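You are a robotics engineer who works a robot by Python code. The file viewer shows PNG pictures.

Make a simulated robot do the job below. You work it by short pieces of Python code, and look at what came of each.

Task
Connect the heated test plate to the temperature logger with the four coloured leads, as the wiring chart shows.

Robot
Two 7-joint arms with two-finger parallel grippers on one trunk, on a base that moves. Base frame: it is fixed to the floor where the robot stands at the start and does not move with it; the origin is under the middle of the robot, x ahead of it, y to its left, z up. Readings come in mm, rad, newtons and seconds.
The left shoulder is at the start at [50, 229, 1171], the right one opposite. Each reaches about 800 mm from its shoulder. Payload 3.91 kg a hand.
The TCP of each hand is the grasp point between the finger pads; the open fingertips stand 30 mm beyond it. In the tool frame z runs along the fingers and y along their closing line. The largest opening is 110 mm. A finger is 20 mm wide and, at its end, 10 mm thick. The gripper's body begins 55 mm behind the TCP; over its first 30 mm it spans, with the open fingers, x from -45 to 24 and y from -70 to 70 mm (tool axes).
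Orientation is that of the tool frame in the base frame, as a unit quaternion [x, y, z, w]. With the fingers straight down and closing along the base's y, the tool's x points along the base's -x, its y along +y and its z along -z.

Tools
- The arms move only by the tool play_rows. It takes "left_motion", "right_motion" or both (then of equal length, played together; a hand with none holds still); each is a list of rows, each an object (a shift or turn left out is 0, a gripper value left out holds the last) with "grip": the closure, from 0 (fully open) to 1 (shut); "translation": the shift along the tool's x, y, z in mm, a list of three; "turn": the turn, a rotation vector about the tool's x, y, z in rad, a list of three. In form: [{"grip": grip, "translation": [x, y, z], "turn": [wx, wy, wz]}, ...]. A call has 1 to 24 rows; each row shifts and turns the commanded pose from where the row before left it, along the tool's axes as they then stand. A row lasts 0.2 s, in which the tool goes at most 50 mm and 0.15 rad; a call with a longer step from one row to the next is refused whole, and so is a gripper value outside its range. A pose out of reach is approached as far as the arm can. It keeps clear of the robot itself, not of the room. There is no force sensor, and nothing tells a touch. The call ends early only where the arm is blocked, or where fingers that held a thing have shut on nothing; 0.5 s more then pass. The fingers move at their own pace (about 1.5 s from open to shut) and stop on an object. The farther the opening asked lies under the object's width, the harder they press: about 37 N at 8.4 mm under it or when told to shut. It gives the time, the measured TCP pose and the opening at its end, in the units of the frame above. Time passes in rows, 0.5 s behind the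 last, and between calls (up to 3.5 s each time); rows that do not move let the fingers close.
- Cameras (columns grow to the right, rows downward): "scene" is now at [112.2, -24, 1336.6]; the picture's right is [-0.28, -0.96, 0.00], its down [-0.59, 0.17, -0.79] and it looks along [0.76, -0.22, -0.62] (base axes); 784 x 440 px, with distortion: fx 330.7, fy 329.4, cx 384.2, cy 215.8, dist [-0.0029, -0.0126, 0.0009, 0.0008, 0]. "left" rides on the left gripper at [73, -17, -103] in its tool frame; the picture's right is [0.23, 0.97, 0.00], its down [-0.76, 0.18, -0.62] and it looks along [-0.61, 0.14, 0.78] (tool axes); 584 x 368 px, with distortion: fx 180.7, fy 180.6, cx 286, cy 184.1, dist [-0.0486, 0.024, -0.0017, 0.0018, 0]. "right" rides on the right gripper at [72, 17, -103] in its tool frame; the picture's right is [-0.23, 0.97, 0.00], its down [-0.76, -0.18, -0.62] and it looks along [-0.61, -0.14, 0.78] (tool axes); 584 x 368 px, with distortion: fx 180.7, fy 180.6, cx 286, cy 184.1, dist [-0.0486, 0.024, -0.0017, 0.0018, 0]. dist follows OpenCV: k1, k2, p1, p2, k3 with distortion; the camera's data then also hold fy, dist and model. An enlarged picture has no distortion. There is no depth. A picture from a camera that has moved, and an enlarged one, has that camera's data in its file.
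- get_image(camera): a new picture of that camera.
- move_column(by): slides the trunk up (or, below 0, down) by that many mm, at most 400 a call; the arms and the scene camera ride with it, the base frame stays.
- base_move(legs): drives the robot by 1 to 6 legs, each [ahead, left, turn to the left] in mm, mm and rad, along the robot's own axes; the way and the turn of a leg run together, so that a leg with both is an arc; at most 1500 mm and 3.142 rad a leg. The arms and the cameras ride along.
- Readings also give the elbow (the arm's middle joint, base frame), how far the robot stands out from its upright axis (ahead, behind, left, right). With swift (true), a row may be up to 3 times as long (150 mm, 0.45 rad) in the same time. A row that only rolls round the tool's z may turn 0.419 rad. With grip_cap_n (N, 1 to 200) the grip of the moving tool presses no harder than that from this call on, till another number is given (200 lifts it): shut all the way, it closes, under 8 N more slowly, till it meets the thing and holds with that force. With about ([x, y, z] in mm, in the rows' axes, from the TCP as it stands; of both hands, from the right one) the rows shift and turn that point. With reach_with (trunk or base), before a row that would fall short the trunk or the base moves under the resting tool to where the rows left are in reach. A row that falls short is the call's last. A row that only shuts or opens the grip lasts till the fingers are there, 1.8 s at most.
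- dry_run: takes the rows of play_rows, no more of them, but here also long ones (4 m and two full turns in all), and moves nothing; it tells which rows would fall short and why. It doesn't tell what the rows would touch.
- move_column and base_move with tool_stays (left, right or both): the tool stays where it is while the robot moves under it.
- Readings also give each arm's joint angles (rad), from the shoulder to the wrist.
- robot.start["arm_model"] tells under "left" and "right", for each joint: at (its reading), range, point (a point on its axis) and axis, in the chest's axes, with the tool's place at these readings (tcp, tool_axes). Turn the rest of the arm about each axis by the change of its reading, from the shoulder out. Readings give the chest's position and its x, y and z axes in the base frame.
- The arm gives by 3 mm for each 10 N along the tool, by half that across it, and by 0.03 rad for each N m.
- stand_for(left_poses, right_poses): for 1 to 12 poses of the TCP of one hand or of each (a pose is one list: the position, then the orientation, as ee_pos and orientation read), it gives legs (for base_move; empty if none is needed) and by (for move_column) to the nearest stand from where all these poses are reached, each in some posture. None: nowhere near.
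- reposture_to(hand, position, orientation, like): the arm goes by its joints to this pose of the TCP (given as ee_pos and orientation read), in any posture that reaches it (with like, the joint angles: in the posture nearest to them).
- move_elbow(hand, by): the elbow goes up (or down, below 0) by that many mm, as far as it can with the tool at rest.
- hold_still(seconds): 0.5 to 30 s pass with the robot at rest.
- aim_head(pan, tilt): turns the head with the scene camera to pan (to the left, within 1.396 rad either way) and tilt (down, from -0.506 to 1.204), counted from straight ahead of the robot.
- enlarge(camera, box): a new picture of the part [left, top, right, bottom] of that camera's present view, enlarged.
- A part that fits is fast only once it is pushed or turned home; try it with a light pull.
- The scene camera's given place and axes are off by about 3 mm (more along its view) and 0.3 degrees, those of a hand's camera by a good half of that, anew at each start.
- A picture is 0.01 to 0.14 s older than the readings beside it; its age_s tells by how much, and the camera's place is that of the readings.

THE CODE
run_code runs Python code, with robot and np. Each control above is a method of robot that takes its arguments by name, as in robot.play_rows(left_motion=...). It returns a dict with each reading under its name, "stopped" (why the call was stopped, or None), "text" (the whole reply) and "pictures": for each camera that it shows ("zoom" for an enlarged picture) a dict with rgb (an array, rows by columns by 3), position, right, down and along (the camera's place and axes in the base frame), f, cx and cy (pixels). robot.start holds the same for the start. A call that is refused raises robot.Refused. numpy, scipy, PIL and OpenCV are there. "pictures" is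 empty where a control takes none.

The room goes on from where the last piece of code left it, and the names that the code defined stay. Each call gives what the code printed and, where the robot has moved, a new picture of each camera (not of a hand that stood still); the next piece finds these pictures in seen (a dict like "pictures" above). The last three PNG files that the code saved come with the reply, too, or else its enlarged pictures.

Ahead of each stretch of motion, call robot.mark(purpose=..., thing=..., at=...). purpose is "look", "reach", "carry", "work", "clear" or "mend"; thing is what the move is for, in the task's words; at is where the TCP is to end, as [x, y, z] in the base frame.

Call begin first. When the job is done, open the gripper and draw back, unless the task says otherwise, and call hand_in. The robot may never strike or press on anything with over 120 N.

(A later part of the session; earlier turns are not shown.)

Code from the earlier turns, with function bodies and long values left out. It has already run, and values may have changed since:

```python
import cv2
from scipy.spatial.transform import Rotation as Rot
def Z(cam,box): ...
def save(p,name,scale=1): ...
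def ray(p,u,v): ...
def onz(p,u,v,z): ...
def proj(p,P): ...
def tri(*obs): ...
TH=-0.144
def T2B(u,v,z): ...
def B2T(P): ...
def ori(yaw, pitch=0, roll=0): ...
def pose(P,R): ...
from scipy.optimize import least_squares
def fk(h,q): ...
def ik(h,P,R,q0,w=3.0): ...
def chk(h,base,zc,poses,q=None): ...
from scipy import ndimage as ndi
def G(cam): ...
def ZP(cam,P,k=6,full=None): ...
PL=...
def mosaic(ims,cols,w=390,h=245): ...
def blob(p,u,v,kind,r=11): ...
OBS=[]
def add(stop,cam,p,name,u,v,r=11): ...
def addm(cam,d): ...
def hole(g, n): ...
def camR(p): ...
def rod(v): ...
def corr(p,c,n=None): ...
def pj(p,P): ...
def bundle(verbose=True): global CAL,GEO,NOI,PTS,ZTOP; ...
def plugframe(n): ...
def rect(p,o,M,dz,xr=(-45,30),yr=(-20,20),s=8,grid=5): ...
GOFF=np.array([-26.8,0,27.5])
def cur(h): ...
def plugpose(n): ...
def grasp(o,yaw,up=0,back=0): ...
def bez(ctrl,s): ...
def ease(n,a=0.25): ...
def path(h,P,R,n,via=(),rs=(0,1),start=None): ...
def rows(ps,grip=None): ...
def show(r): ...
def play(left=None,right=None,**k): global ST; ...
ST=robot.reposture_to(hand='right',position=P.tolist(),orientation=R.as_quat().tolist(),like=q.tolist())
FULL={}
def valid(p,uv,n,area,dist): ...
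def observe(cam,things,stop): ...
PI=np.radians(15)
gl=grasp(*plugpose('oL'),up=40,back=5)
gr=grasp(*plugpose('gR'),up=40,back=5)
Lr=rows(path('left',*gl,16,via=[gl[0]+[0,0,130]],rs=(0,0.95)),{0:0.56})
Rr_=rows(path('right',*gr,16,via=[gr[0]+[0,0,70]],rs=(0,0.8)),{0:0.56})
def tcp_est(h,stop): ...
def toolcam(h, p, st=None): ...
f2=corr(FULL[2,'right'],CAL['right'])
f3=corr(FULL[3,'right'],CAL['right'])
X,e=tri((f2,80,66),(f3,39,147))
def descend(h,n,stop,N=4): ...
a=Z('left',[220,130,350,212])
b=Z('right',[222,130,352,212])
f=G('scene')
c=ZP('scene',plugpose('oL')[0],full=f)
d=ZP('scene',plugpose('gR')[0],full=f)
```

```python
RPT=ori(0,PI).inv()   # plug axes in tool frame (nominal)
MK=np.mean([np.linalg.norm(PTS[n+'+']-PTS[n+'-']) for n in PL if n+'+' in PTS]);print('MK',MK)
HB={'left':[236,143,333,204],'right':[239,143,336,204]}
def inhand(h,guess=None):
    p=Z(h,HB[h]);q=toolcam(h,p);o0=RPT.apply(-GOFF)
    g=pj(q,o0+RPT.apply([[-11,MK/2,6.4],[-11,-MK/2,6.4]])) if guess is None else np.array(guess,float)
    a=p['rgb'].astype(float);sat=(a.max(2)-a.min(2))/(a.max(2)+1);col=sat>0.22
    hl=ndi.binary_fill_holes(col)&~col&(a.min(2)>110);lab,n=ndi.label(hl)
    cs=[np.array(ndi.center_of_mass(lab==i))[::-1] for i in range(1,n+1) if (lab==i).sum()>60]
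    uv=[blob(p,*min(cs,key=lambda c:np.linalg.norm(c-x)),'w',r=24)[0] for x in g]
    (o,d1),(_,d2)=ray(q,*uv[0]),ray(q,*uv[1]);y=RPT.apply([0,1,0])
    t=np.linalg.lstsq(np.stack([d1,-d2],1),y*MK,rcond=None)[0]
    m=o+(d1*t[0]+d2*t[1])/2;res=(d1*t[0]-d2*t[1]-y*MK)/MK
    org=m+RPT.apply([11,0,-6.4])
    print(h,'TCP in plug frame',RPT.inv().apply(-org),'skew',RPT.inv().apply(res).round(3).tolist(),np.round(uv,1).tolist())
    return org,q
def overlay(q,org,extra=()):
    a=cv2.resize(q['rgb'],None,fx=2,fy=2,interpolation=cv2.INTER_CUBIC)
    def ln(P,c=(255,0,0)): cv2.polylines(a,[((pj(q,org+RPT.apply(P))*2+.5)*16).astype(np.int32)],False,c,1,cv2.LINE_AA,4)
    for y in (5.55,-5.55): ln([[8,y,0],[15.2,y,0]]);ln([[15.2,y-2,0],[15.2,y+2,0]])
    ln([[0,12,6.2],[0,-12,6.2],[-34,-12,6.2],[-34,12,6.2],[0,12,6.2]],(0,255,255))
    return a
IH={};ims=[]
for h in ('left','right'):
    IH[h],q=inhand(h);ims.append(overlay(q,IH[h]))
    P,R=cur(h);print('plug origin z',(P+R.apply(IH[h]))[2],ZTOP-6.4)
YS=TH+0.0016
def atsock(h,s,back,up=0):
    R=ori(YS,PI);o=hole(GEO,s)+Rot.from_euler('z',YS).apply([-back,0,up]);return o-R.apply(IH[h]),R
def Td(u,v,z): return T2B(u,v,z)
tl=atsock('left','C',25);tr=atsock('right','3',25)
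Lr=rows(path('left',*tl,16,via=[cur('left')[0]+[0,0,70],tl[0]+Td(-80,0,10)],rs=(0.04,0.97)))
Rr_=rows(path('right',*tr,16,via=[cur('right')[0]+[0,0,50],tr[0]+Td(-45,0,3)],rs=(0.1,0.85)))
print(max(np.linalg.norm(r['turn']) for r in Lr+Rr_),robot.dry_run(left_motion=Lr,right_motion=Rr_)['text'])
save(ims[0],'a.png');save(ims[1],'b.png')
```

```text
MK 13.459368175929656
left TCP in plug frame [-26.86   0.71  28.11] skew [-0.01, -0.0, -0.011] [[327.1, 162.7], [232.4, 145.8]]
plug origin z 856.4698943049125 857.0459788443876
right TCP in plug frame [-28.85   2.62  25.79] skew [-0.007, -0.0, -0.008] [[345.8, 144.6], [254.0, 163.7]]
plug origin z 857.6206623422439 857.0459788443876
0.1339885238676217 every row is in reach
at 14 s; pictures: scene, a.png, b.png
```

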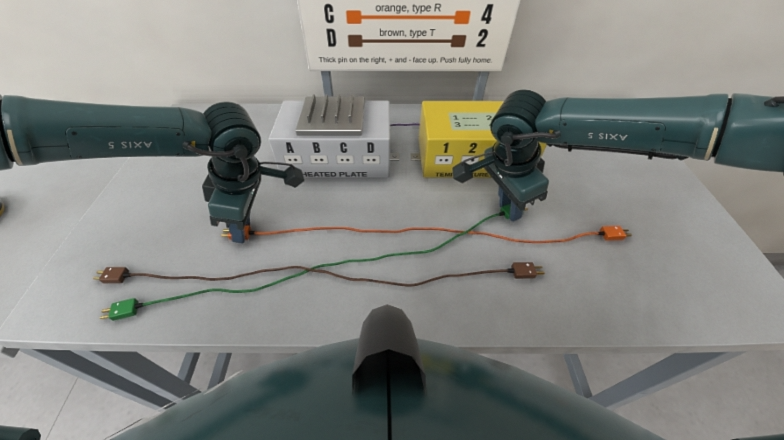

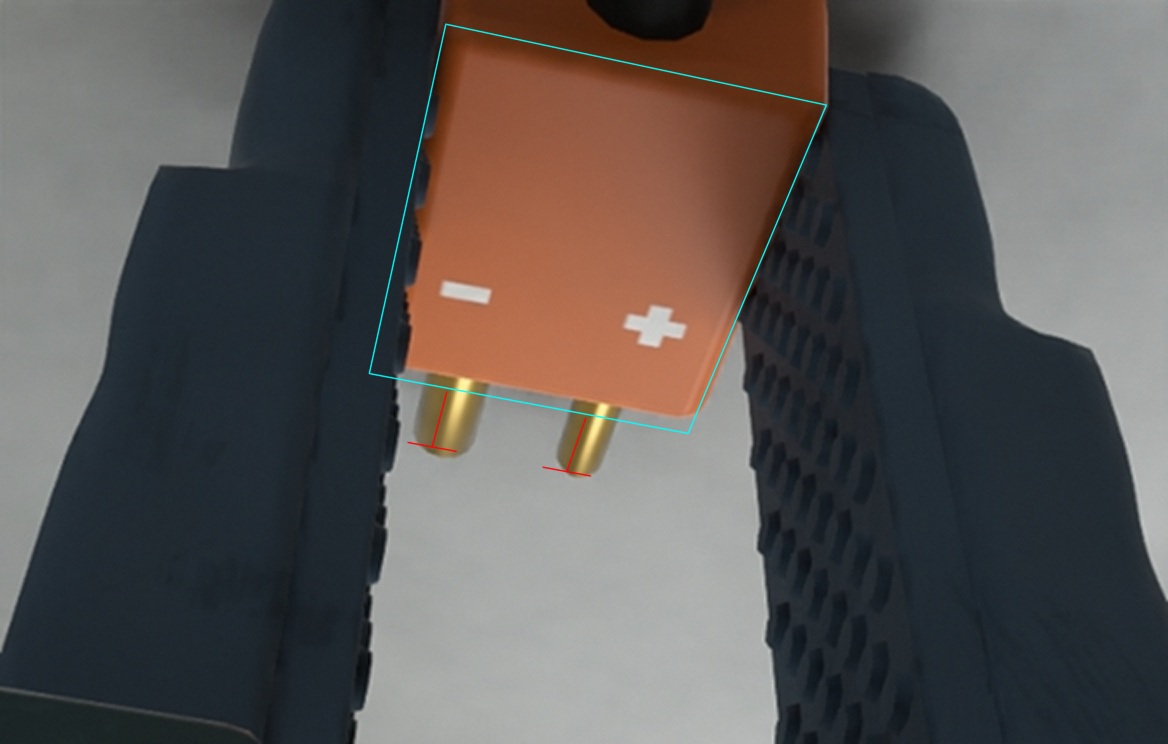

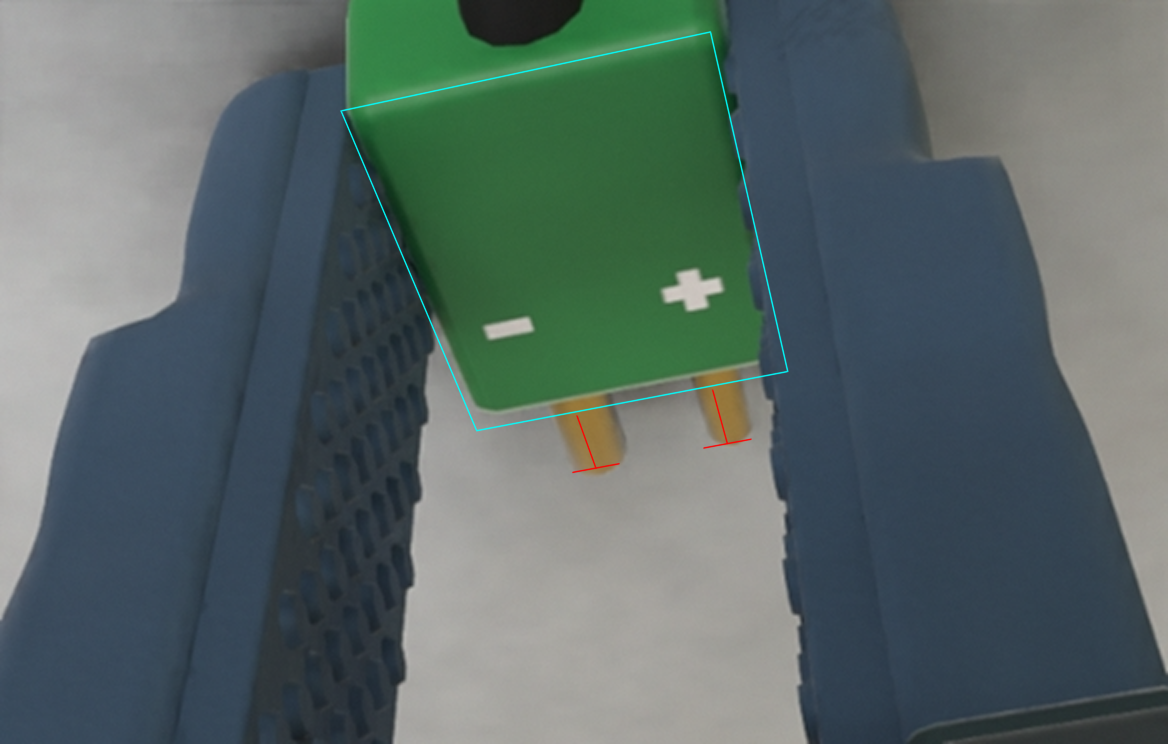

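```python
MOUNT={}
for h,t in (('left',[73,-17,-103.]),('right',[72,17,-103.])):
    Rs=[Rot.from_quat(robot.start[h+'_orientation']).inv()*Rot.from_matrix(camR(robot.start['pictures'][h])),cur(h)[1].inv()*Rot.from_matrix(camR(G(h)))]
    print((Rs[0].inv()*Rs[1]).as_rotvec()*1e3)
    MOUNT[h]=(np.array(t),Rot.concatenate(Rs).mean())
def toolcam(h,p):
    t,R=MOUNT[h];M=R.as_matrix();q=dict(p);q.update(position=t,right=M[:,0],down=M[:,1],along=M[:,2]);return corr(q,CAL[h])
def tcp_from(h,p,n=None):
    q=corr(p,np.zeros(6),n);R=Rot.from_matrix(camR(q))*MOUNT[h][1].inv();return q['position']-R.apply(MOUNT[h][0]),R
def best(h):
    a=tcp_from(h,G(h));b=cur(h);return (a[0]+b[0])/2,Rot.concatenate([a[1],b[1]]).mean()
for h in ('left','right'): IH[h],q=inhand(h)
tl=atsock('left','C',25);tr=atsock('right','3',25)
Lr=rows(path('left',*tl,16,via=[cur('left')[0]+[0,0,70],tl[0]+Td(-80,0,10)],rs=(0.04,0.97),start=best('left')))
Rr_=rows(path('right',*tr,16,via=[cur('right')[0]+[0,0,50],tr[0]+Td(-45,0,3)],rs=(0.1,0.85),start=best('right')))
robot.mark(purpose='carry',thing='orange lead to plate C, green lead to logger 3',at=tl[0].tolist())
play(Lr,Rr_)
ims=[]
for h in ('left','right'):
    IH[h],q=inhand(h);ims.append(overlay(q,IH[h]))
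save(ims[0],'a.png');save(ims[1],'b.png')
```

```text
[ 1.41  0.94 -0.47]
[-0.94  0.37  2.44]
left TCP in plug frame [-26.44   0.3   26.81] skew [-0.009, -0.0, -0.011] [[327.1, 162.7], [232.4, 145.8]]
right TCP in plug frame [-28.89  -0.12  27.94] skew [-0.008, -0.0, -0.009] [[345.8, 144.6], [254.0, 163.7]]
t 17.6 stopped None chest z 1171.2
left [ 807.28 -161.12  927.2 ] yaw 0.002 pitch 0.265 roll 0.005 w 23.8 [1.648, 0.335, -1.887, 1.374, -1.684, 1.173, -2.054]
right [ 804.33 -459.94  928.7 ] yaw 0.003 pitch 0.263 roll 0.001 w 23.6 [1.658, 0.696, -1.888, 1.517, -1.693, 1.138, -2.271]
left TCP in plug frame [-26.48   0.23  26.88] skew [-0.012, -0.0, -0.014] [[327.5, 162.4], [232.9, 145.8]]
right TCP in plug frame [-28.77  -0.05  27.88] skew [-0.005, -0.0, -0.006] [[345.3, 144.7], [253.3, 163.4]]
at 18 s; pictures: scene, right, left, a.png, b.png
```

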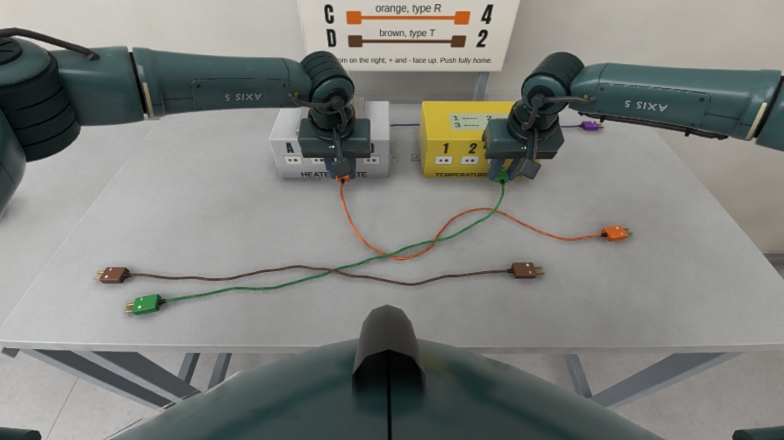

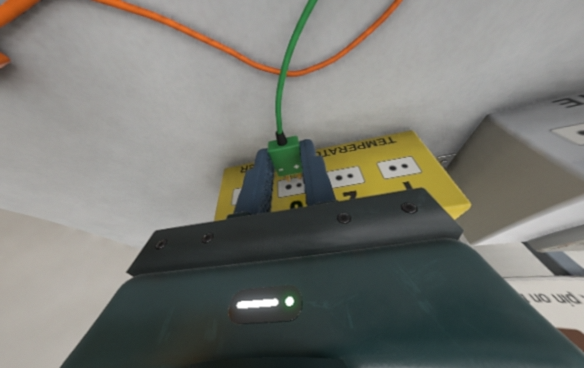

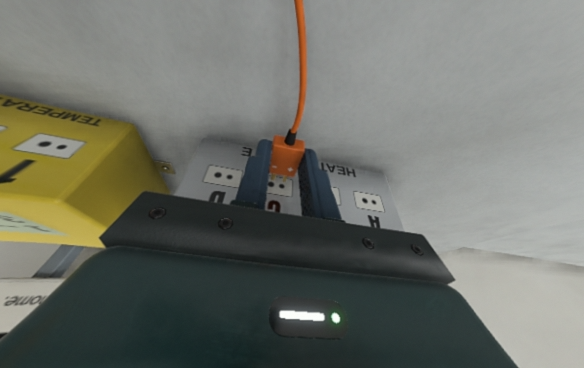

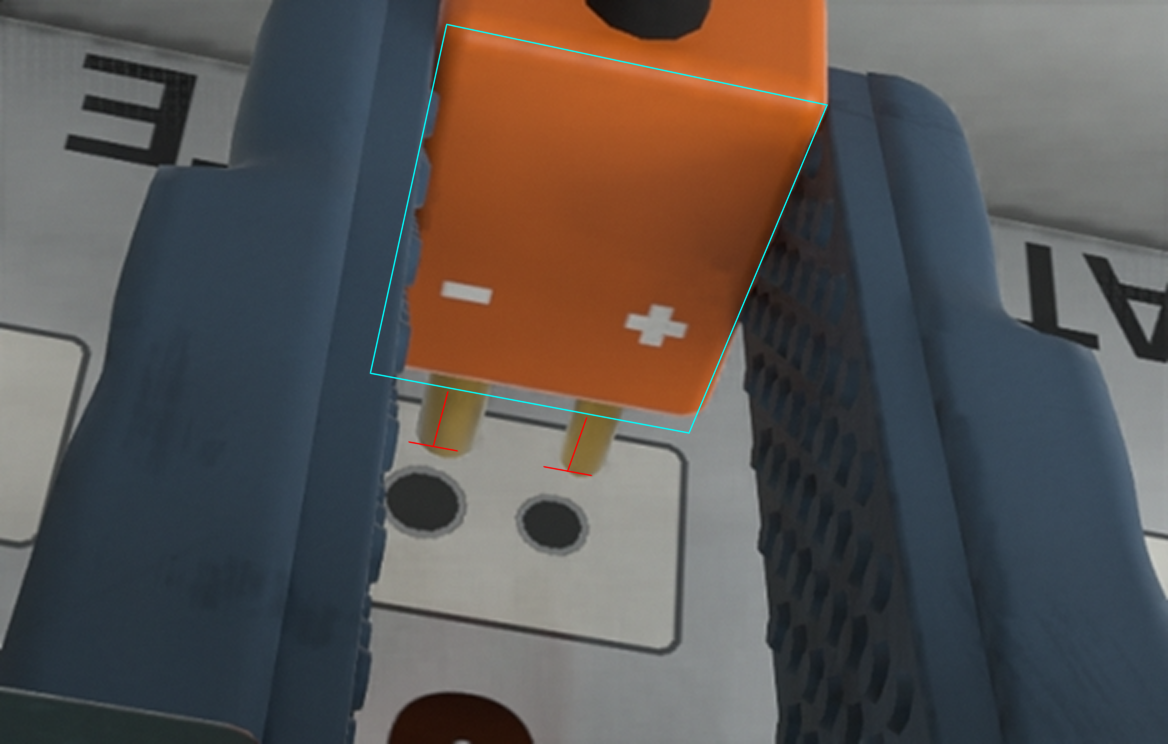

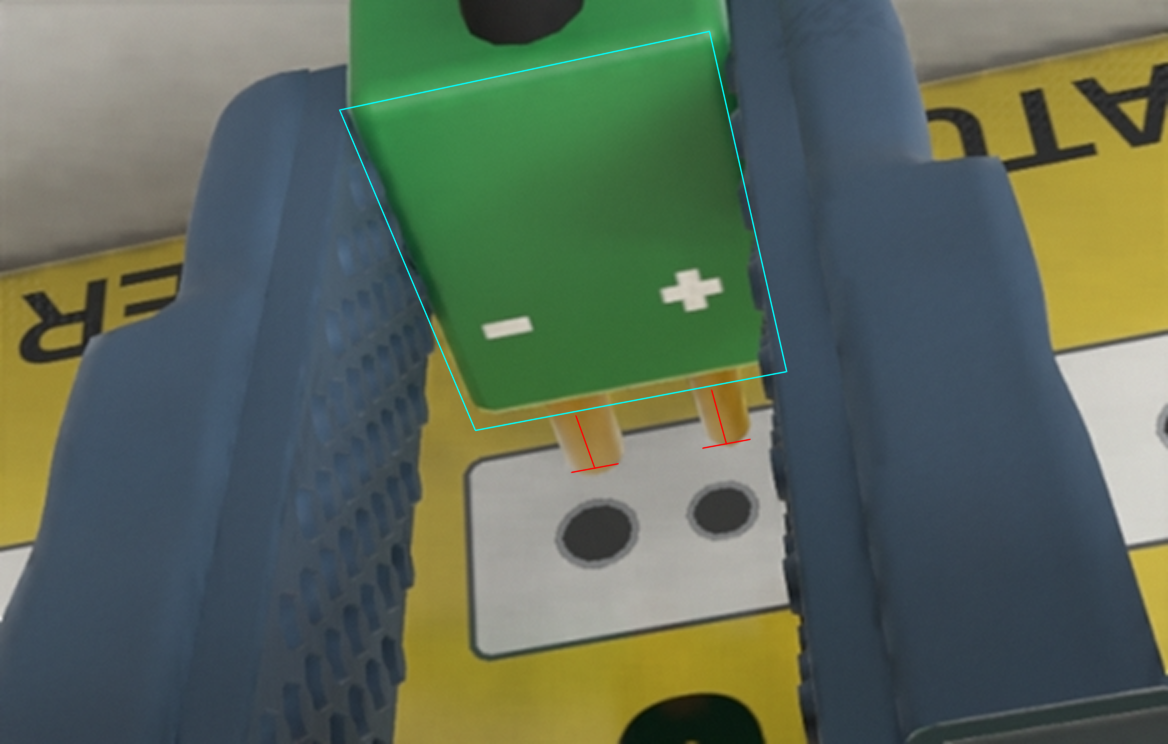

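```python
def pins(h,org,q):
    s=10;M=RPT.as_matrix();a=rect(q,org,M,0,xr=(5,25),yr=(-12,12),s=s,grid=0);f=a.astype(float);g=(f[...,0]-f[...,2])/(f[...,0]+f[...,2]+1)
    ys=np.arange(12,-12,-1/s);xs=np.arange(5,25,1/s);out=[]
    for y0 in (5.55,-5.55):
        sel=np.abs(ys-y0)<1.0;pr=g[sel].mean(0);th=(np.median(pr[(xs>10)&(xs<13)])+pr[(xs>16.5)&(xs<19)].min())/2
        xt=xs[(xs>12)&(pr<th)][0]
        sel=np.abs(ys-y0)<3.8;pr=g[:,(xs>xt-2.2)&(xs<xt-1.0)].mean(1)[sel];w=np.clip((pr-th)/(0.3*(pr.max()-pr.min()))+.5,0,1)
        out.append([xt,(ys[sel]*w).sum()/w.sum()-y0,w.sum()/s])
    print(h,'pins xtip,dy,width',np.round(out,2).tolist());return np.array(out),a
def offset(h,s,stop):
    IH[h],q=inhand(h);pn,a=pins(h,IH[h],q)
    P,R=tcp_from(h,FULL[stop,h],NOI[stop,h]);tip=P+R.apply(IH[h]+RPT.apply([15.2,pn[:,1].mean(),0]))
    Rs=Rot.from_euler('z',YS);d=Rs.inv().apply(hole(GEO,s)-tip);e=(Rs.inv()*R*RPT).as_rotvec()
    print(h,s,'hole - tip',d,'rot mrad',e*1e3);return d,e,overlay(q,IH[h])
observe('left',list('ACD1'),5);observe('right',list('123'),5);bundle()
dl,el,a=offset('left','C',5);dr,er,b=offset('right','3',5)
save(mosaic([a,b],2,584,368),'m.png')
```

```text
left [('A', [-3.0, 1.0]), ('D', [-2.6, 0.0])]
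right [('1', [1.9, -2.8]), ('2', [0.4, -2.6]), ('3', [-1.0, -3.1])]
rms 0.08734813796610306 bad []
scene [-1.05  1.51 -2.61 -3.47 -0.17 -1.79] [0.69 0.91 0.84 0.93 0.96 0.91]
left [ 0.13  0.05  1.09 -1.81  2.36  0.89] [0.49 0.75 0.74 1.07 0.91 0.84]
right [ 0.43  0.64 -0.47  2.55 -1.1   0.09] [0.48 0.75 0.72 0.91 0.82 0.77]
geo [857.1773, -135.3745, 900.2939, 0.0013, 857.8478, -435.2364, 900.155, 0.0014, 51.9845, 11.0898] [0.46 0.48 0.98 0.   0.46 0.47 0.97 0.   0.05 0.03] ztop 863.3322049884194 0.9797134773226952
(1, 'scene') [ 0.16  0.04 -0.06 -0.01 -0.05  0.15]
(2, 'right') [-0.48  0.86  0.81  0.12  0.03 -0.15]
(3, 'left') [-0.4   0.02 -0.04 -0.01  0.15  0.12]
(3, 'right') [ 0.25 -0.31 -0.43  0.53  0.28 -0.28]
(5, 'left') [-0.16  0.22  0.01 -0.47  0.12  0.53]
(5, 'right') [ 0.51 -0.07 -0.04 -0.78 -0.03  0.38]
left TCP in plug frame [-26.36   0.22  27.03] skew [-0.012, -0.0, -0.014] [[327.5, 162.4], [232.8, 145.8]]
left pins xtip,dy,width [[15.1, 0.78, 2.98], [15.9, 0.87, 3.45]]
left C hole - tip [ 8.07 -0.43 -0.22] rot mrad [ 5.17 -3.9  -1.32]
right TCP in plug frame [-28.95   0.1   27.99] skew [-0.005, -0.0, -0.006] [[345.3, 144.7], [253.3, 163.4]]
right pins xtip,dy,width [[15.2, 0.6, 3.06], [15.8, 0.48, 3.6]]
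right 3 hole - tip [10.51 -2.48 -1.01] rot mrad [0.22 1.77 1.54]
at 18 s; pictures: m.png
```

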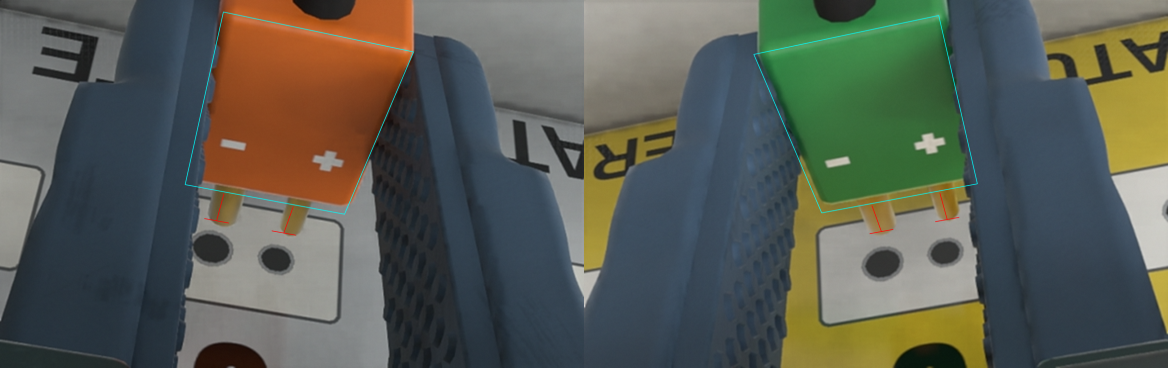

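```python
def step(d,e=(0,0,0)): return {'translation':RPT.apply(np.array(d,float)).tolist(),'turn':RPT.apply(np.array(e,float)).tolist()}
robot.mark(purpose='work',thing='push orange plug into plate C and green plug into logger 3',at=atsock('left','C',0)[0].tolist())
def tomouth(d,gap=1.0): 
    d=d-[gap,0,0];return [step(d*[.5,.7,.7]),step(d*[.5,.3,.3])]
play(tomouth(dl),tomouth(dr))
def locate(h,socks,stop):
    # camera pose from the visible holes, with the reading as a prior
    n0=len(OBS);observe(h,list(socks),stop);ob=OBS[n0:]
    def f(n): return np.r_[np.concatenate([(pj(corr(p,CAL[h],n),hole(GEO,m))-uv)/0.25 for _,_,p,m,uv in ob]),n/[.7,.7,.7,.001,.001,.001]]
    s=least_squares(f,np.zeros(6),x_scale=[1,1,1,.001,.001,.001],loss='soft_l1',f_scale=2);NOI[stop,h]=s.x
    print('  noise',s.x*[1,1,1,1e3,1e3,1e3],'max res px',np.abs(s.fun[:-6]).max()*.25)
locate('left','AD',6);locate('right','12',6)
dl,el,a=offset('left','C',6);dr,er,b=offset('right','3',6)
save(a,'a.png');save(b,'b.png')
```

```text
t 18.4 stopped None chest z 1171.2
left [ 813.29 -160.75  927.6 ] yaw -0.000 pitch 0.267 roll 0.005 w 23.8 [1.642, 0.323, -1.883, 1.337, -1.676, 1.173, -2.079]
right [ 813.83 -461.39  929.6 ] yaw 0.003 pitch 0.261 roll 0.000 w 23.6 [1.649, 0.679, -1.881, 1.468, -1.679, 1.136, -2.306]
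left [('A', [-6.0, 0.0]), ('D', [-6.1, -1.5])]
  noise [-0.04  0.94  0.13 -1.03  0.13  1.2 ] max res px 0.11212785246345902
right [('1', [-3.8, 0.1]), ('2', [-4.4, -0.5])]
  noise [ 0.54  0.64 -0.08 -0.89  0.05  0.86] max res px 0.1993237284204099
left TCP in plug frame [-26.35   0.23  27.03] skew [-0.012, -0.0, -0.014] [[327.5, 162.4], [232.8, 145.8]]
left pins xtip,dy,width [[14.9, 0.75, 2.76], [12.1, 0.81, 0.48]]
left C hole - tip [ 1.23 -0.63 -0.18] rot mrad [ 5.74 -5.51  0.9 ]
right TCP in plug frame [-28.98   0.1   28.02] skew [-0.005, -0.0, -0.006] [[345.3, 144.7], [253.4, 163.4]]
right pins xtip,dy,width [[15.5, 0.66, 3.14], [15.5, 0.41, 2.43]]
right 3 hole - tip [ 1.04 -0.3  -0.52] rot mrad [0.17 1.89 2.25]
at 18 s; pictures: scene, right, left, a.png, b.png
```

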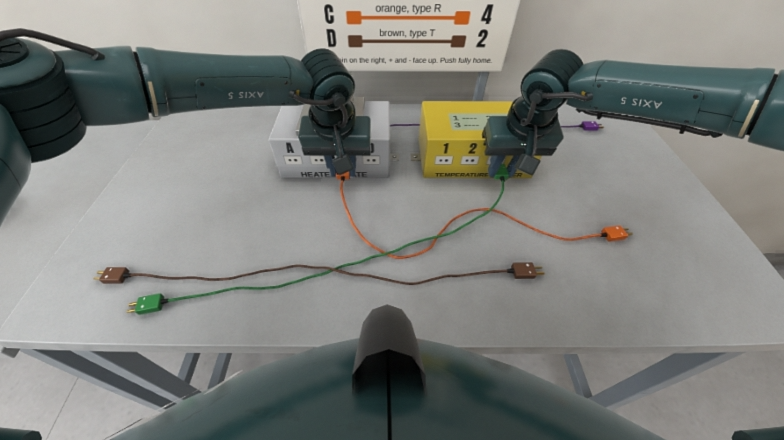

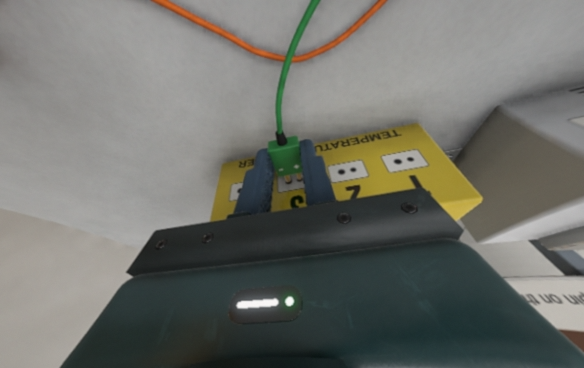

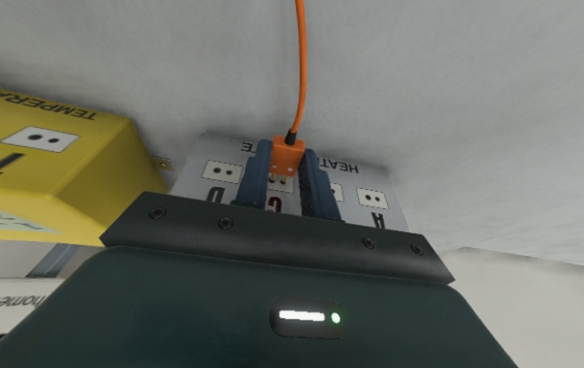

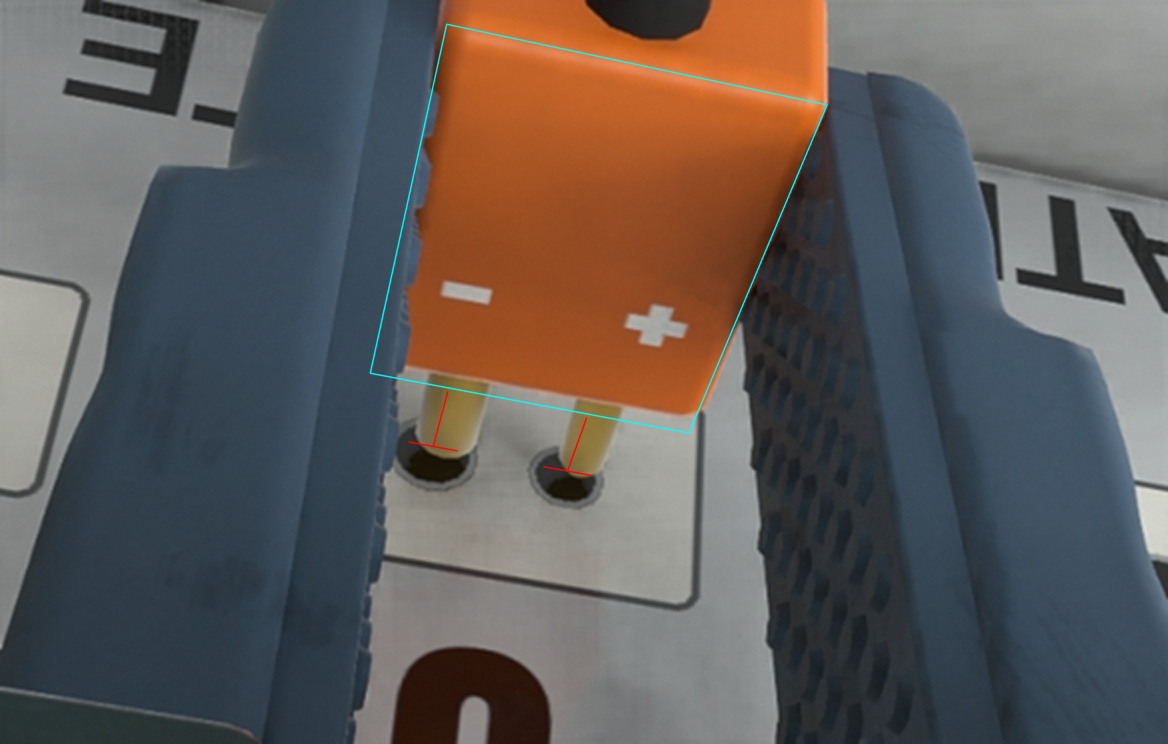

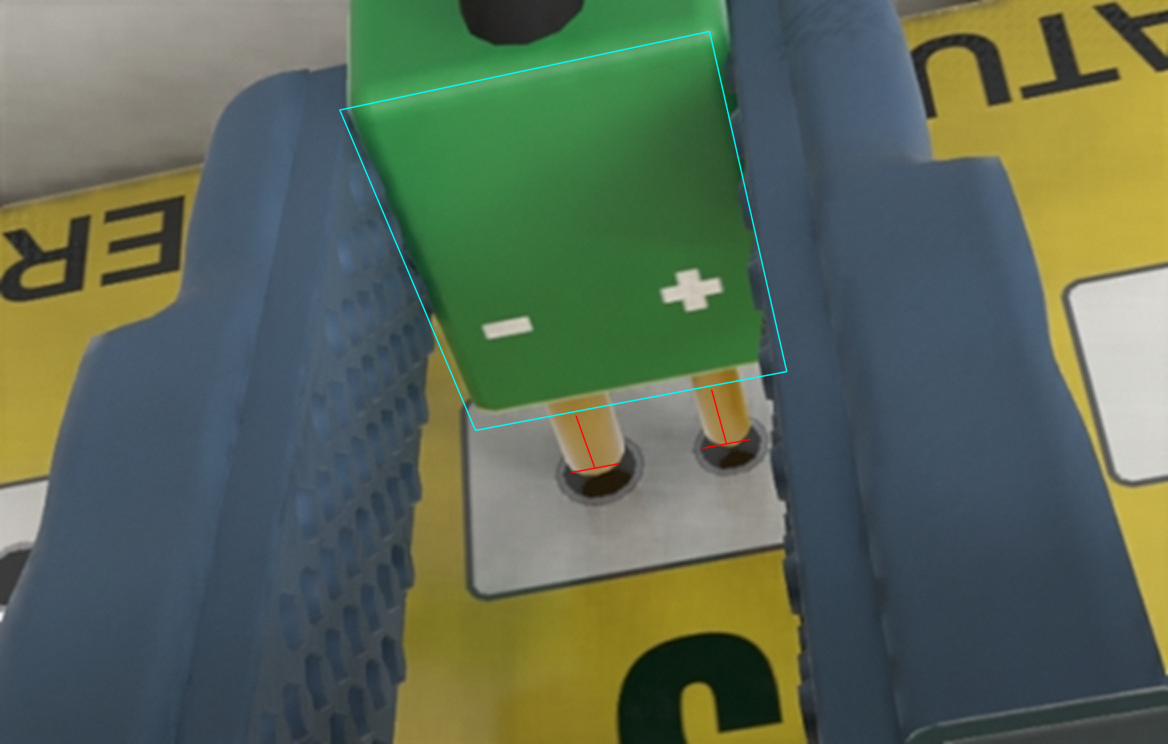

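```python
def push(d,over=3.0):
    tot=d[0]+15.2+over-0.5
    return [step([0.5,d[1],d[2]])]+[step([tot*k,0,0]) for k in (.15,.22,.25,.22,.16)]
play(push(dl),push(dr))
def seat(h,s,socks,stop):
    locate(h,socks,stop);IH[h],q=inhand(h)
    P,R=tcp_from(h,FULL[stop,h],NOI[stop,h]);o=P+R.apply(IH[h]+RPT.apply([0,0.5,0]));Rs=Rot.from_euler('z',YS)
    d=Rs.inv().apply(hole(GEO,s)-o);print(h,s,'GAP face',d,'rot mrad',(Rs.inv()*R*RPT).as_rotvec()*1e3);return d,q['rgb']
gl_,a=seat('left','C','AD',7);gr_,b=seat('right','3','12',7)
save(a,'a.png',2);save(b,'b.png',2)
```

```text
t 20.1 stopped None chest z 1172.9
left [ 828.21 -162.63  928.5 ] yaw 0.002 pitch 0.251 roll 0.006 w 23.7 [1.623, 0.281, -1.868, 1.225, -1.642, 1.182, -2.155]
right [ 827.96 -461.97  927.5 ] yaw 0.003 pitch 0.253 roll -0.002 w 23.6 [1.632, 0.634, -1.868, 1.367, -1.648, 1.143, -2.367]
left [('A', [1.7, -4.5]), ('D', [-2.2, -5.9])]
  noise [ 1.02  0.19  0.16 -0.   -0.22  0.06] max res px 0.06456527766135878
left TCP in plug frame [-26.36   0.24  27.06] skew [-0.012, -0.0, -0.013] [[327.4, 162.3], [232.7, 145.6]]
left C GAP face [ 1.84  0.32 -0.46] rot mrad [5.89 7.76 1.17]
right [('1', [-5.2, 4.1]), ('2', [-5.4, 4.1])]
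  noise [ 0.1   0.91 -0.57  0.29  0.1  -0.01] max res px 0.0935009517319827
right TCP in plug frame [-29.04   0.12  28.07] skew [-0.006, -0.0, -0.006] [[345.2, 144.6], [253.4, 163.4]]
right 3 GAP face [ 1.96 -0.11 -0.31] rot mrad [-1.15 11.64  1.51]
at 20 s; pictures: scene, right, left, a.png, b.png
```

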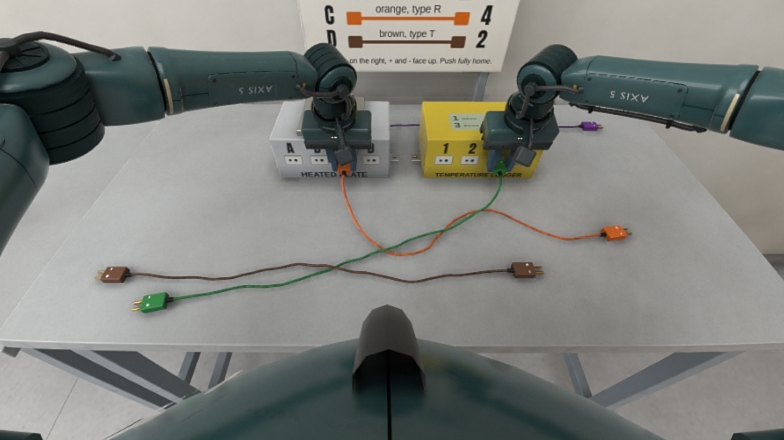

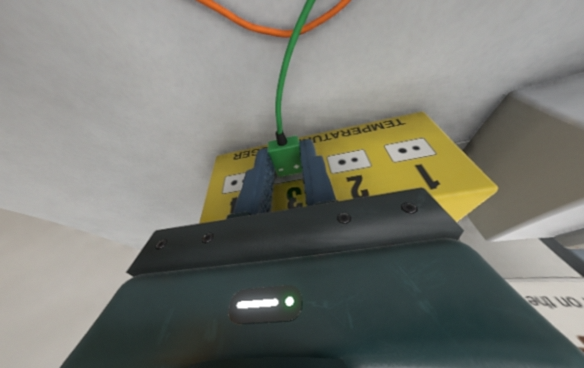

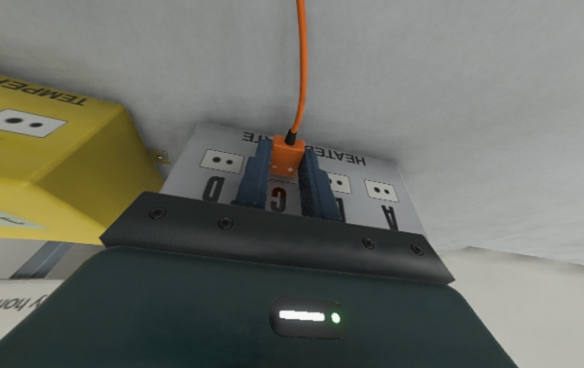

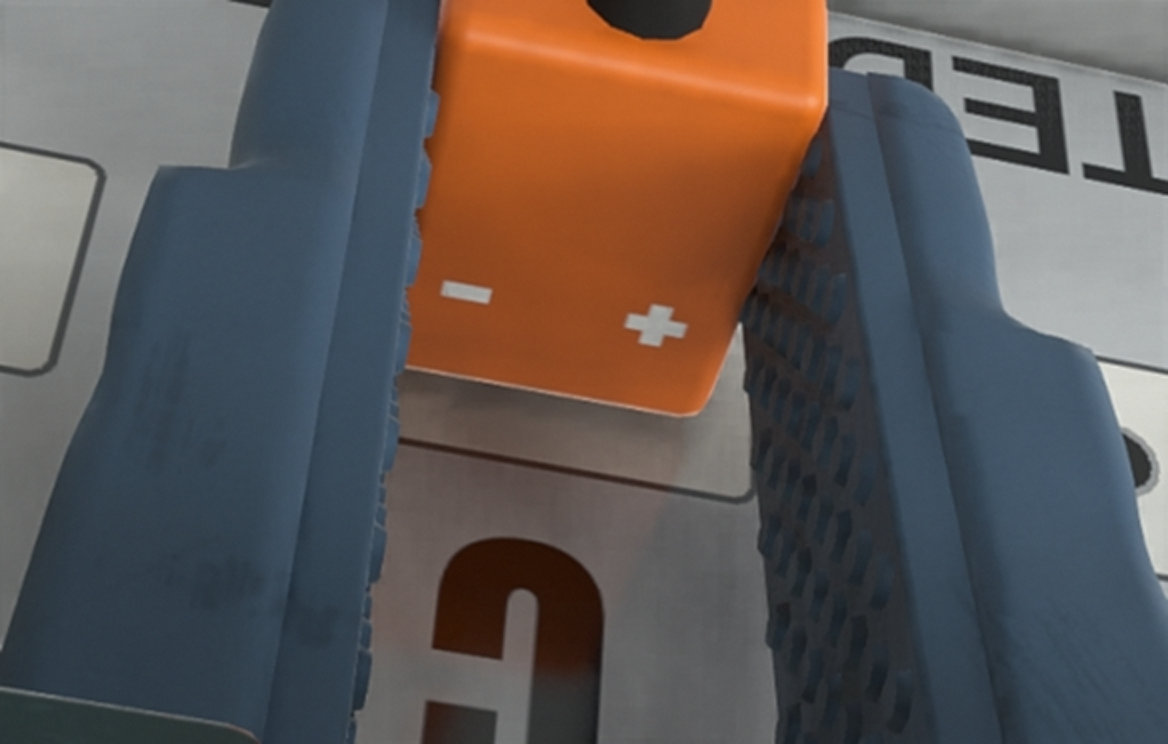

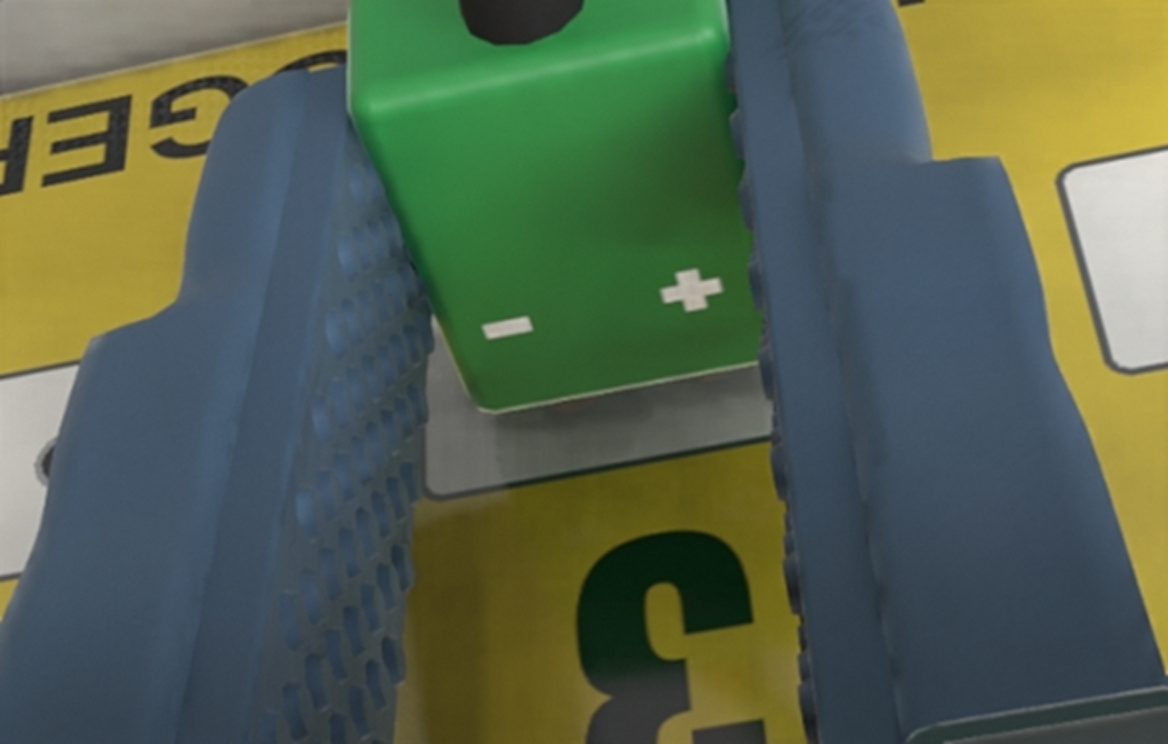

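```python
play([step([2,0,0])]*2,[step([2,0,0])]*2)
gl_,a=seat('left','C','AD',8);gr_,b=seat('right','3','12',8)
save(mosaic([a,b],2,584,368),'m.png')
```

```text
t 20.7 stopped None chest z 1172.3
left [ 829.96 -162.18  929.2 ] yaw -0.000 pitch 0.250 roll 0.010 w 23.7 [1.62, 0.272, -1.866, 1.204, -1.635, 1.187, -2.171]
right [ 830.44 -461.61  928.2 ] yaw 0.003 pitch 0.253 roll -0.002 w 23.6 [1.628, 0.625, -1.864, 1.349, -1.642, 1.143, -2.377]
left [('A', [-6.6, 0.5]), ('D', [-0.2, 2.5])]
  noise [-1.1   0.28  0.55  0.57 -0.01 -0.02] max res px 0.07099299312773155
left TCP in plug frame [-26.37   0.24  27.09] skew [-0.011, -0.0, -0.012] [[327.4, 162.2], [232.7, 145.5]]
left C GAP face [-0.13  0.28 -0.53] rot mrad [ 7.39 12.   -0.92]
right [('1', [-0.9, 0.3]), ('2', [-0.2, 0.2])]
  noise [-0.21 -0.01  0.15  0.08 -0.    0.03] max res px 0.04622728721815861
right TCP in plug frame [-29.03   0.11  28.09] skew [-0.007, -0.0, -0.007] [[345.2, 144.4], [253.4, 163.3]]
right 3 GAP face [-0.68 -0.19 -0.21] rot mrad [-1.37 11.7   0.21]
at 21 s; pictures: scene, m.png
```

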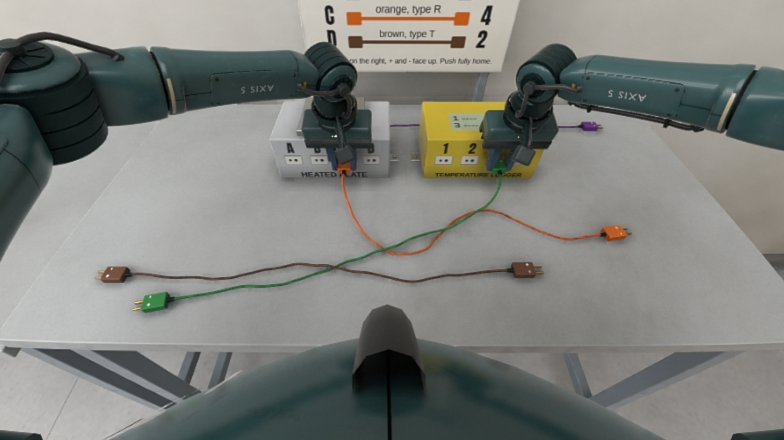

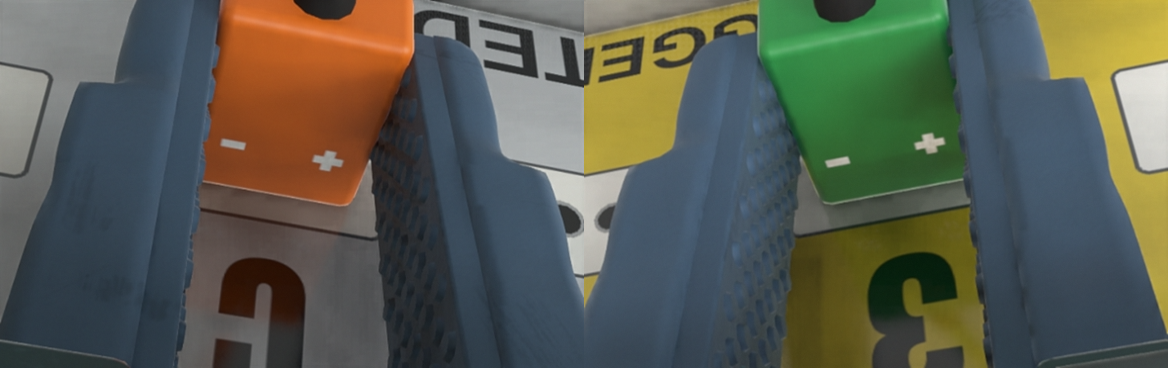

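```python
play([step([1.5,0,0])]*2,[step([1.5,0,0])]*2)
gl_,a=seat('left','C','AD',9);gr_,b=seat('right','3','12',9)
save(mosaic([a,b],2,584,368),'m.png')
```

```text
t 21.3 stopped None chest z 1171.6
left [ 830.16 -162.15  929.3 ] yaw -0.002 pitch 0.247 roll 0.008 w 23.7 [1.618, 0.267, -1.864, 1.194, -1.632, 1.19, -2.178]
right [ 830.64 -461.58  928.3 ] yaw 0.001 pitch 0.247 roll -0.002 w 23.6 [1.627, 0.62, -1.864, 1.337, -1.637, 1.148, -2.384]
left [('A', [-2.7, 4.4]), ('D', [-4.8, 4.5])]
  noise [-0.21  0.53 -0.75 -0.06  0.24  0.22] max res px 0.07034493398987252
left TCP in plug frame [-26.35   0.25  27.09] skew [-0.011, -0.0, -0.012] [[327.3, 162.1], [232.7, 145.3]]
left C GAP face [-0.26  0.27 -0.37] rot mrad [10.21 13.62  0.01]
right [('1', [-0.0, 3.6]), ('2', [1.8, 3.0])]
  noise [-0.92 -0.25  0.15  0.01  0.13  0.12] max res px 0.06988245155105233
right TCP in plug frame [-28.95   0.11  28.01] skew [-0.006, -0.0, -0.007] [[345.2, 144.5], [253.3, 163.3]]
right 3 GAP face [-0.55 -0.2  -0.37] rot mrad [-3.01 15.38 -0.08]
at 21 s; pictures: scene, m.png
```

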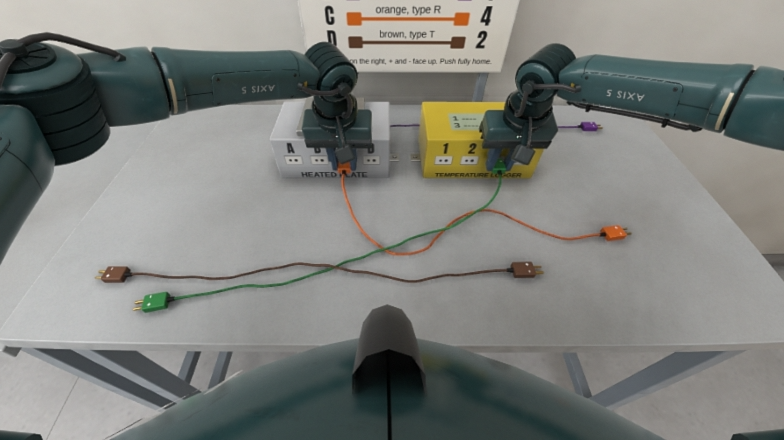

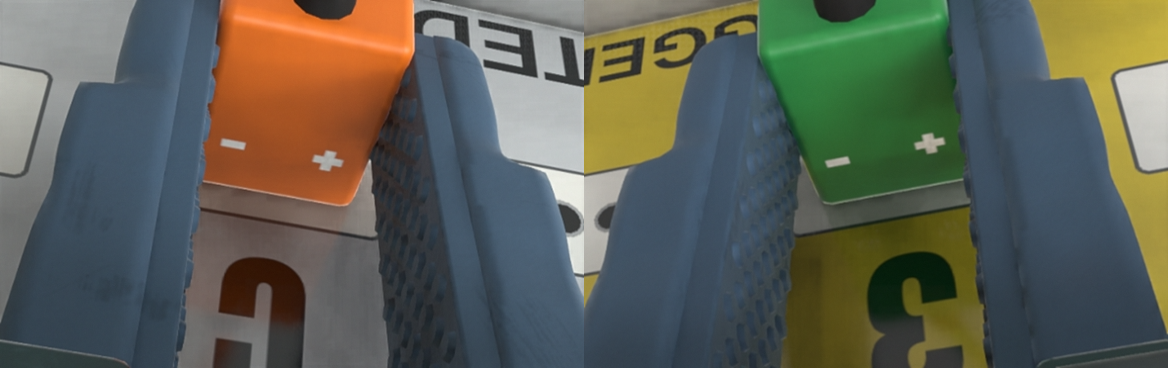

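```python
robot.mark(purpose='work',thing='light pull on the orange and green plugs',at=cur('left')[0].tolist())
pl=[step([-5,0,0]),step([-4.5,0,0]),step([-2,0,0])]
play(pl,pl)
gl_,a=seat('left','C','AD',10);gr_,b=seat('right','3','12',10)
f=G('scene');c=ZP('scene',T2B(900,-435,945),full=f);d=Z('scene',[80,250,210,323]);e=Z('scene',[500,205,640,284])
save(mosaic([c,d,e],2,584,330),'m.png')
```

```text
t 22.1 stopped None chest z 1171.0
left [ 829.64 -162.02  928.7 ] yaw 0.002 pitch 0.265 roll 0.007 w 23.7 [1.627, 0.288, -1.869, 1.243, -1.658, 1.176, -2.14]
right [ 830.24 -461.64  927.8 ] yaw 0.001 pitch 0.261 roll -0.001 w 23.6 [1.634, 0.641, -1.866, 1.381, -1.662, 1.136, -2.354]
left [('A', [-0.7, -1.9]), ('D', [1.2, 0.3])]
  noise [-0.27 -0.1   0.28  1.48 -0.19 -1.07] max res px 0.11120937756535909
left TCP in plug frame [-26.42   0.26  27.15] skew [-0.01, -0.0, -0.011] [[327.2, 162.2], [232.6, 145.3]]
left C GAP face [-0.25  0.26 -0.3 ] rot mrad [ 5.74 -3.67  0.91]
right [('1', [0.6, -5.1]), ('2', [-0.9, -4.1])]
  noise [ 0.84  0.09  0.01  0.77 -0.27 -0.85] max res px 0.12300799277466012
right TCP in plug frame [-29.02   0.11  28.06] skew [-0.006, -0.0, -0.007] [[345.3, 144.6], [253.4, 163.4]]
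right 3 GAP face [-0.95 -0.24  0.02] rot mrad [0.63 0.41 2.35]
at 22 s; pictures: scene, m.png
```

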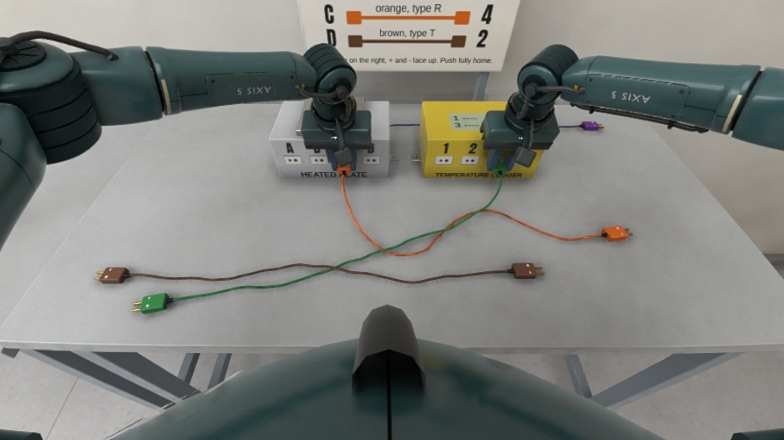

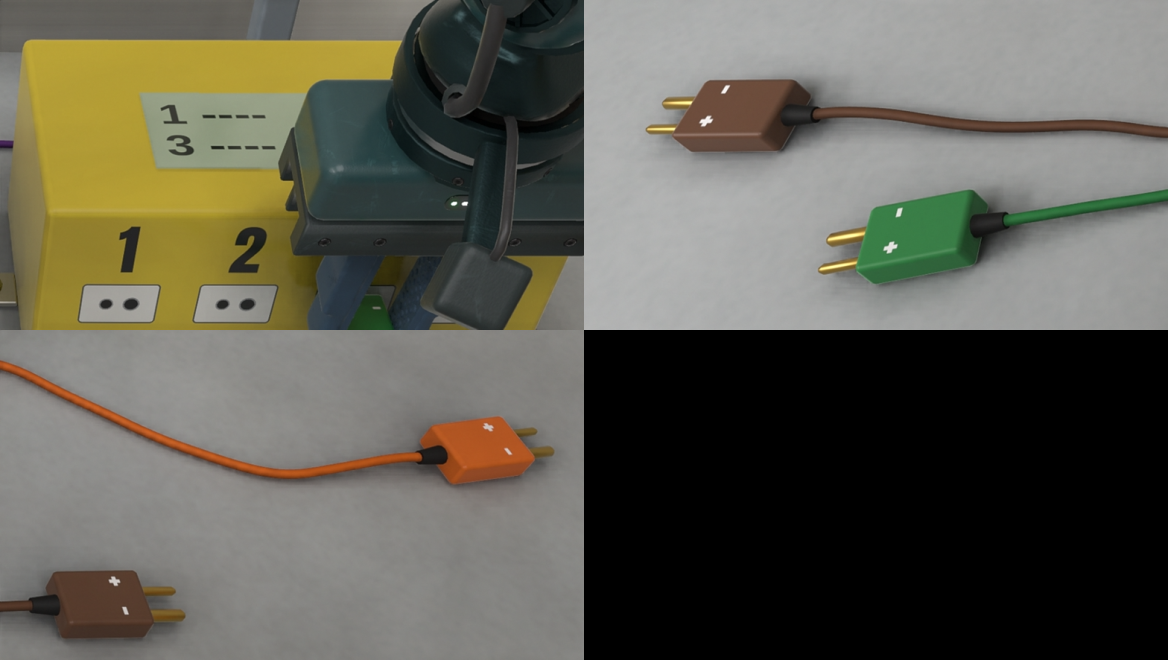

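```python
def marks(p,amin=8):
    a=p['rgb'].astype(float);sat=(a.max(2)-a.min(2))/(a.max(2)+1);col=ndi.binary_closing(sat>0.2,iterations=1)
    hl=ndi.binary_fill_holes(col)&(sat<=0.2)&(a.min(2)>110);lab,n=ndi.label(hl)
    return [(np.array(ndi.center_of_mass(lab==i))[::-1],int((lab==i).sum())) for i in range(1,n+1) if (lab==i).sum()>amin]
def findplug(cam,n,guess=None):
    P=(PTS[n+'+']+PTS[n+'-'])/2 if guess is None else guess
    f=corr(G(cam),CAL[cam]);p0=ZP(cam,P,full=f);p=corr(p0,CAL[cam]);dist=(P-p['position'])@p['along']
    ms=[(onz(p,*c,ZTOP),c,ar) for c,ar in marks(p)];pairs=[]
    for i in range(len(ms)):
        for j in range(len(ms)):
            if i!=j and ms[i][2]>=ms[j][2] and abs(np.linalg.norm(ms[i][0]-ms[j][0])-MK)<1.2: pairs.append((np.linalg.norm((ms[i][0]+ms[j][0])/2-P),i,j))
    _,i,j=min(pairs)
    for k,sg in ((i,'+'),(j,'-')): PTS[n+sg]=onz(p,*blob(p,*ms[k][1],'w',r=int(max(10,4*p['f']/dist)))[0],ZTOP)
    o,y=plugpose(n);print(cam,n,B2T(o),'yaw %.3f'%((y-TH+np.pi)%(2*np.pi)-np.pi),'mk %.2f'%np.linalg.norm(PTS[n+'+']-PTS[n+'-']));return p0
findplug('scene','gL',onz(corr(G('scene'),CAL['scene']),147,303,ZTOP));findplug('scene','oR')
def toplug(h,n,N):
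    g=grasp(*plugpose(n),up=40,back=5);s=best(h)
    return rows(path(h,*g,N,via=[s[0]+Td(-10,0,85),g[0]+[0,0,60]],rs=(0.1,0.98),start=s))
Lr=toplug('left','gL',20);Rr_=toplug('right','oR',20)
def dry(L=None,R=None):
    k={}
    if L: k['left_motion']=L
    if R: k['right_motion']=R
    al=(L or [])+(R or [])
    print('max turn %.3f shift %.1f'%(max(np.linalg.norm(r.get('turn',0)) for r in al),max(np.linalg.norm(r.get('translation',0)) for r in al)));t=robot.dry_run(**k)['text'];print(t);return t.startswith('every row')
if dry(Lr,Rr_):
    robot.mark(purpose='clear',thing='orange plug in C, green plug in 3',at=cur('left')[0].tolist())
    play([{'grip':0.6}],[{'grip':0.6}])
    robot.mark(purpose='reach',thing='green lead plate end (left hand), orange lead logger end (right hand)',at=grasp(*plugpose('gL'))[0].tolist())
    play(toplug('left','gL',20),toplug('right','oR',20))
    a=findplug('left','gL');b=findplug('right','oR');f=G('scene')
    save(mosaic([a,b,ZP('scene',hole(GEO,'C'),full=f),ZP('scene',hole(GEO,'3'),full=f)],2,584,350),'m.png')
```

```text
scene gL [566.23 126.21 856.93] yaw 1.801 mk 13.46
scene oR [ 710.98 -669.7   856.93] yaw -1.406 mk 13.45
max turn 0.130 shift 25.4
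every row is in reach
t 22.9 stopped None chest z 1171.4
left [ 827.25 -162.27  927.4 ] yaw 0.002 pitch 0.265 roll 0.007 w 43.7 [1.627, 0.29, -1.871, 1.251, -1.66, 1.175, -2.133]
right [ 828.27 -461.32  927.5 ] yaw 0.001 pitch 0.263 roll -0.001 w 43.9 [1.635, 0.644, -1.868, 1.391, -1.665, 1.134, -2.347]
t 27.3 stopped None chest z 1171.1
left [574.3   94.39 923.7 ] yaw 1.799 pitch 0.259 roll 0.003 w 43.7 [1.813, 1.23, -2.082, 2.204, -1.765, 1.538, -0.365]
right [ 707.43 -638.39  924.1 ] yaw -1.400 pitch 0.264 roll -0.006 w 43.9 [1.717, 1.087, -1.963, 1.7, -1.775, 1.421, -1.094]
left gL [567.32 126.37 856.93] yaw 1.802 mk 13.56
right oR [ 711.85 -672.16  856.93] yaw -1.405 mk 13.54
at 27 s; pictures: scene, right, left, m.png
```

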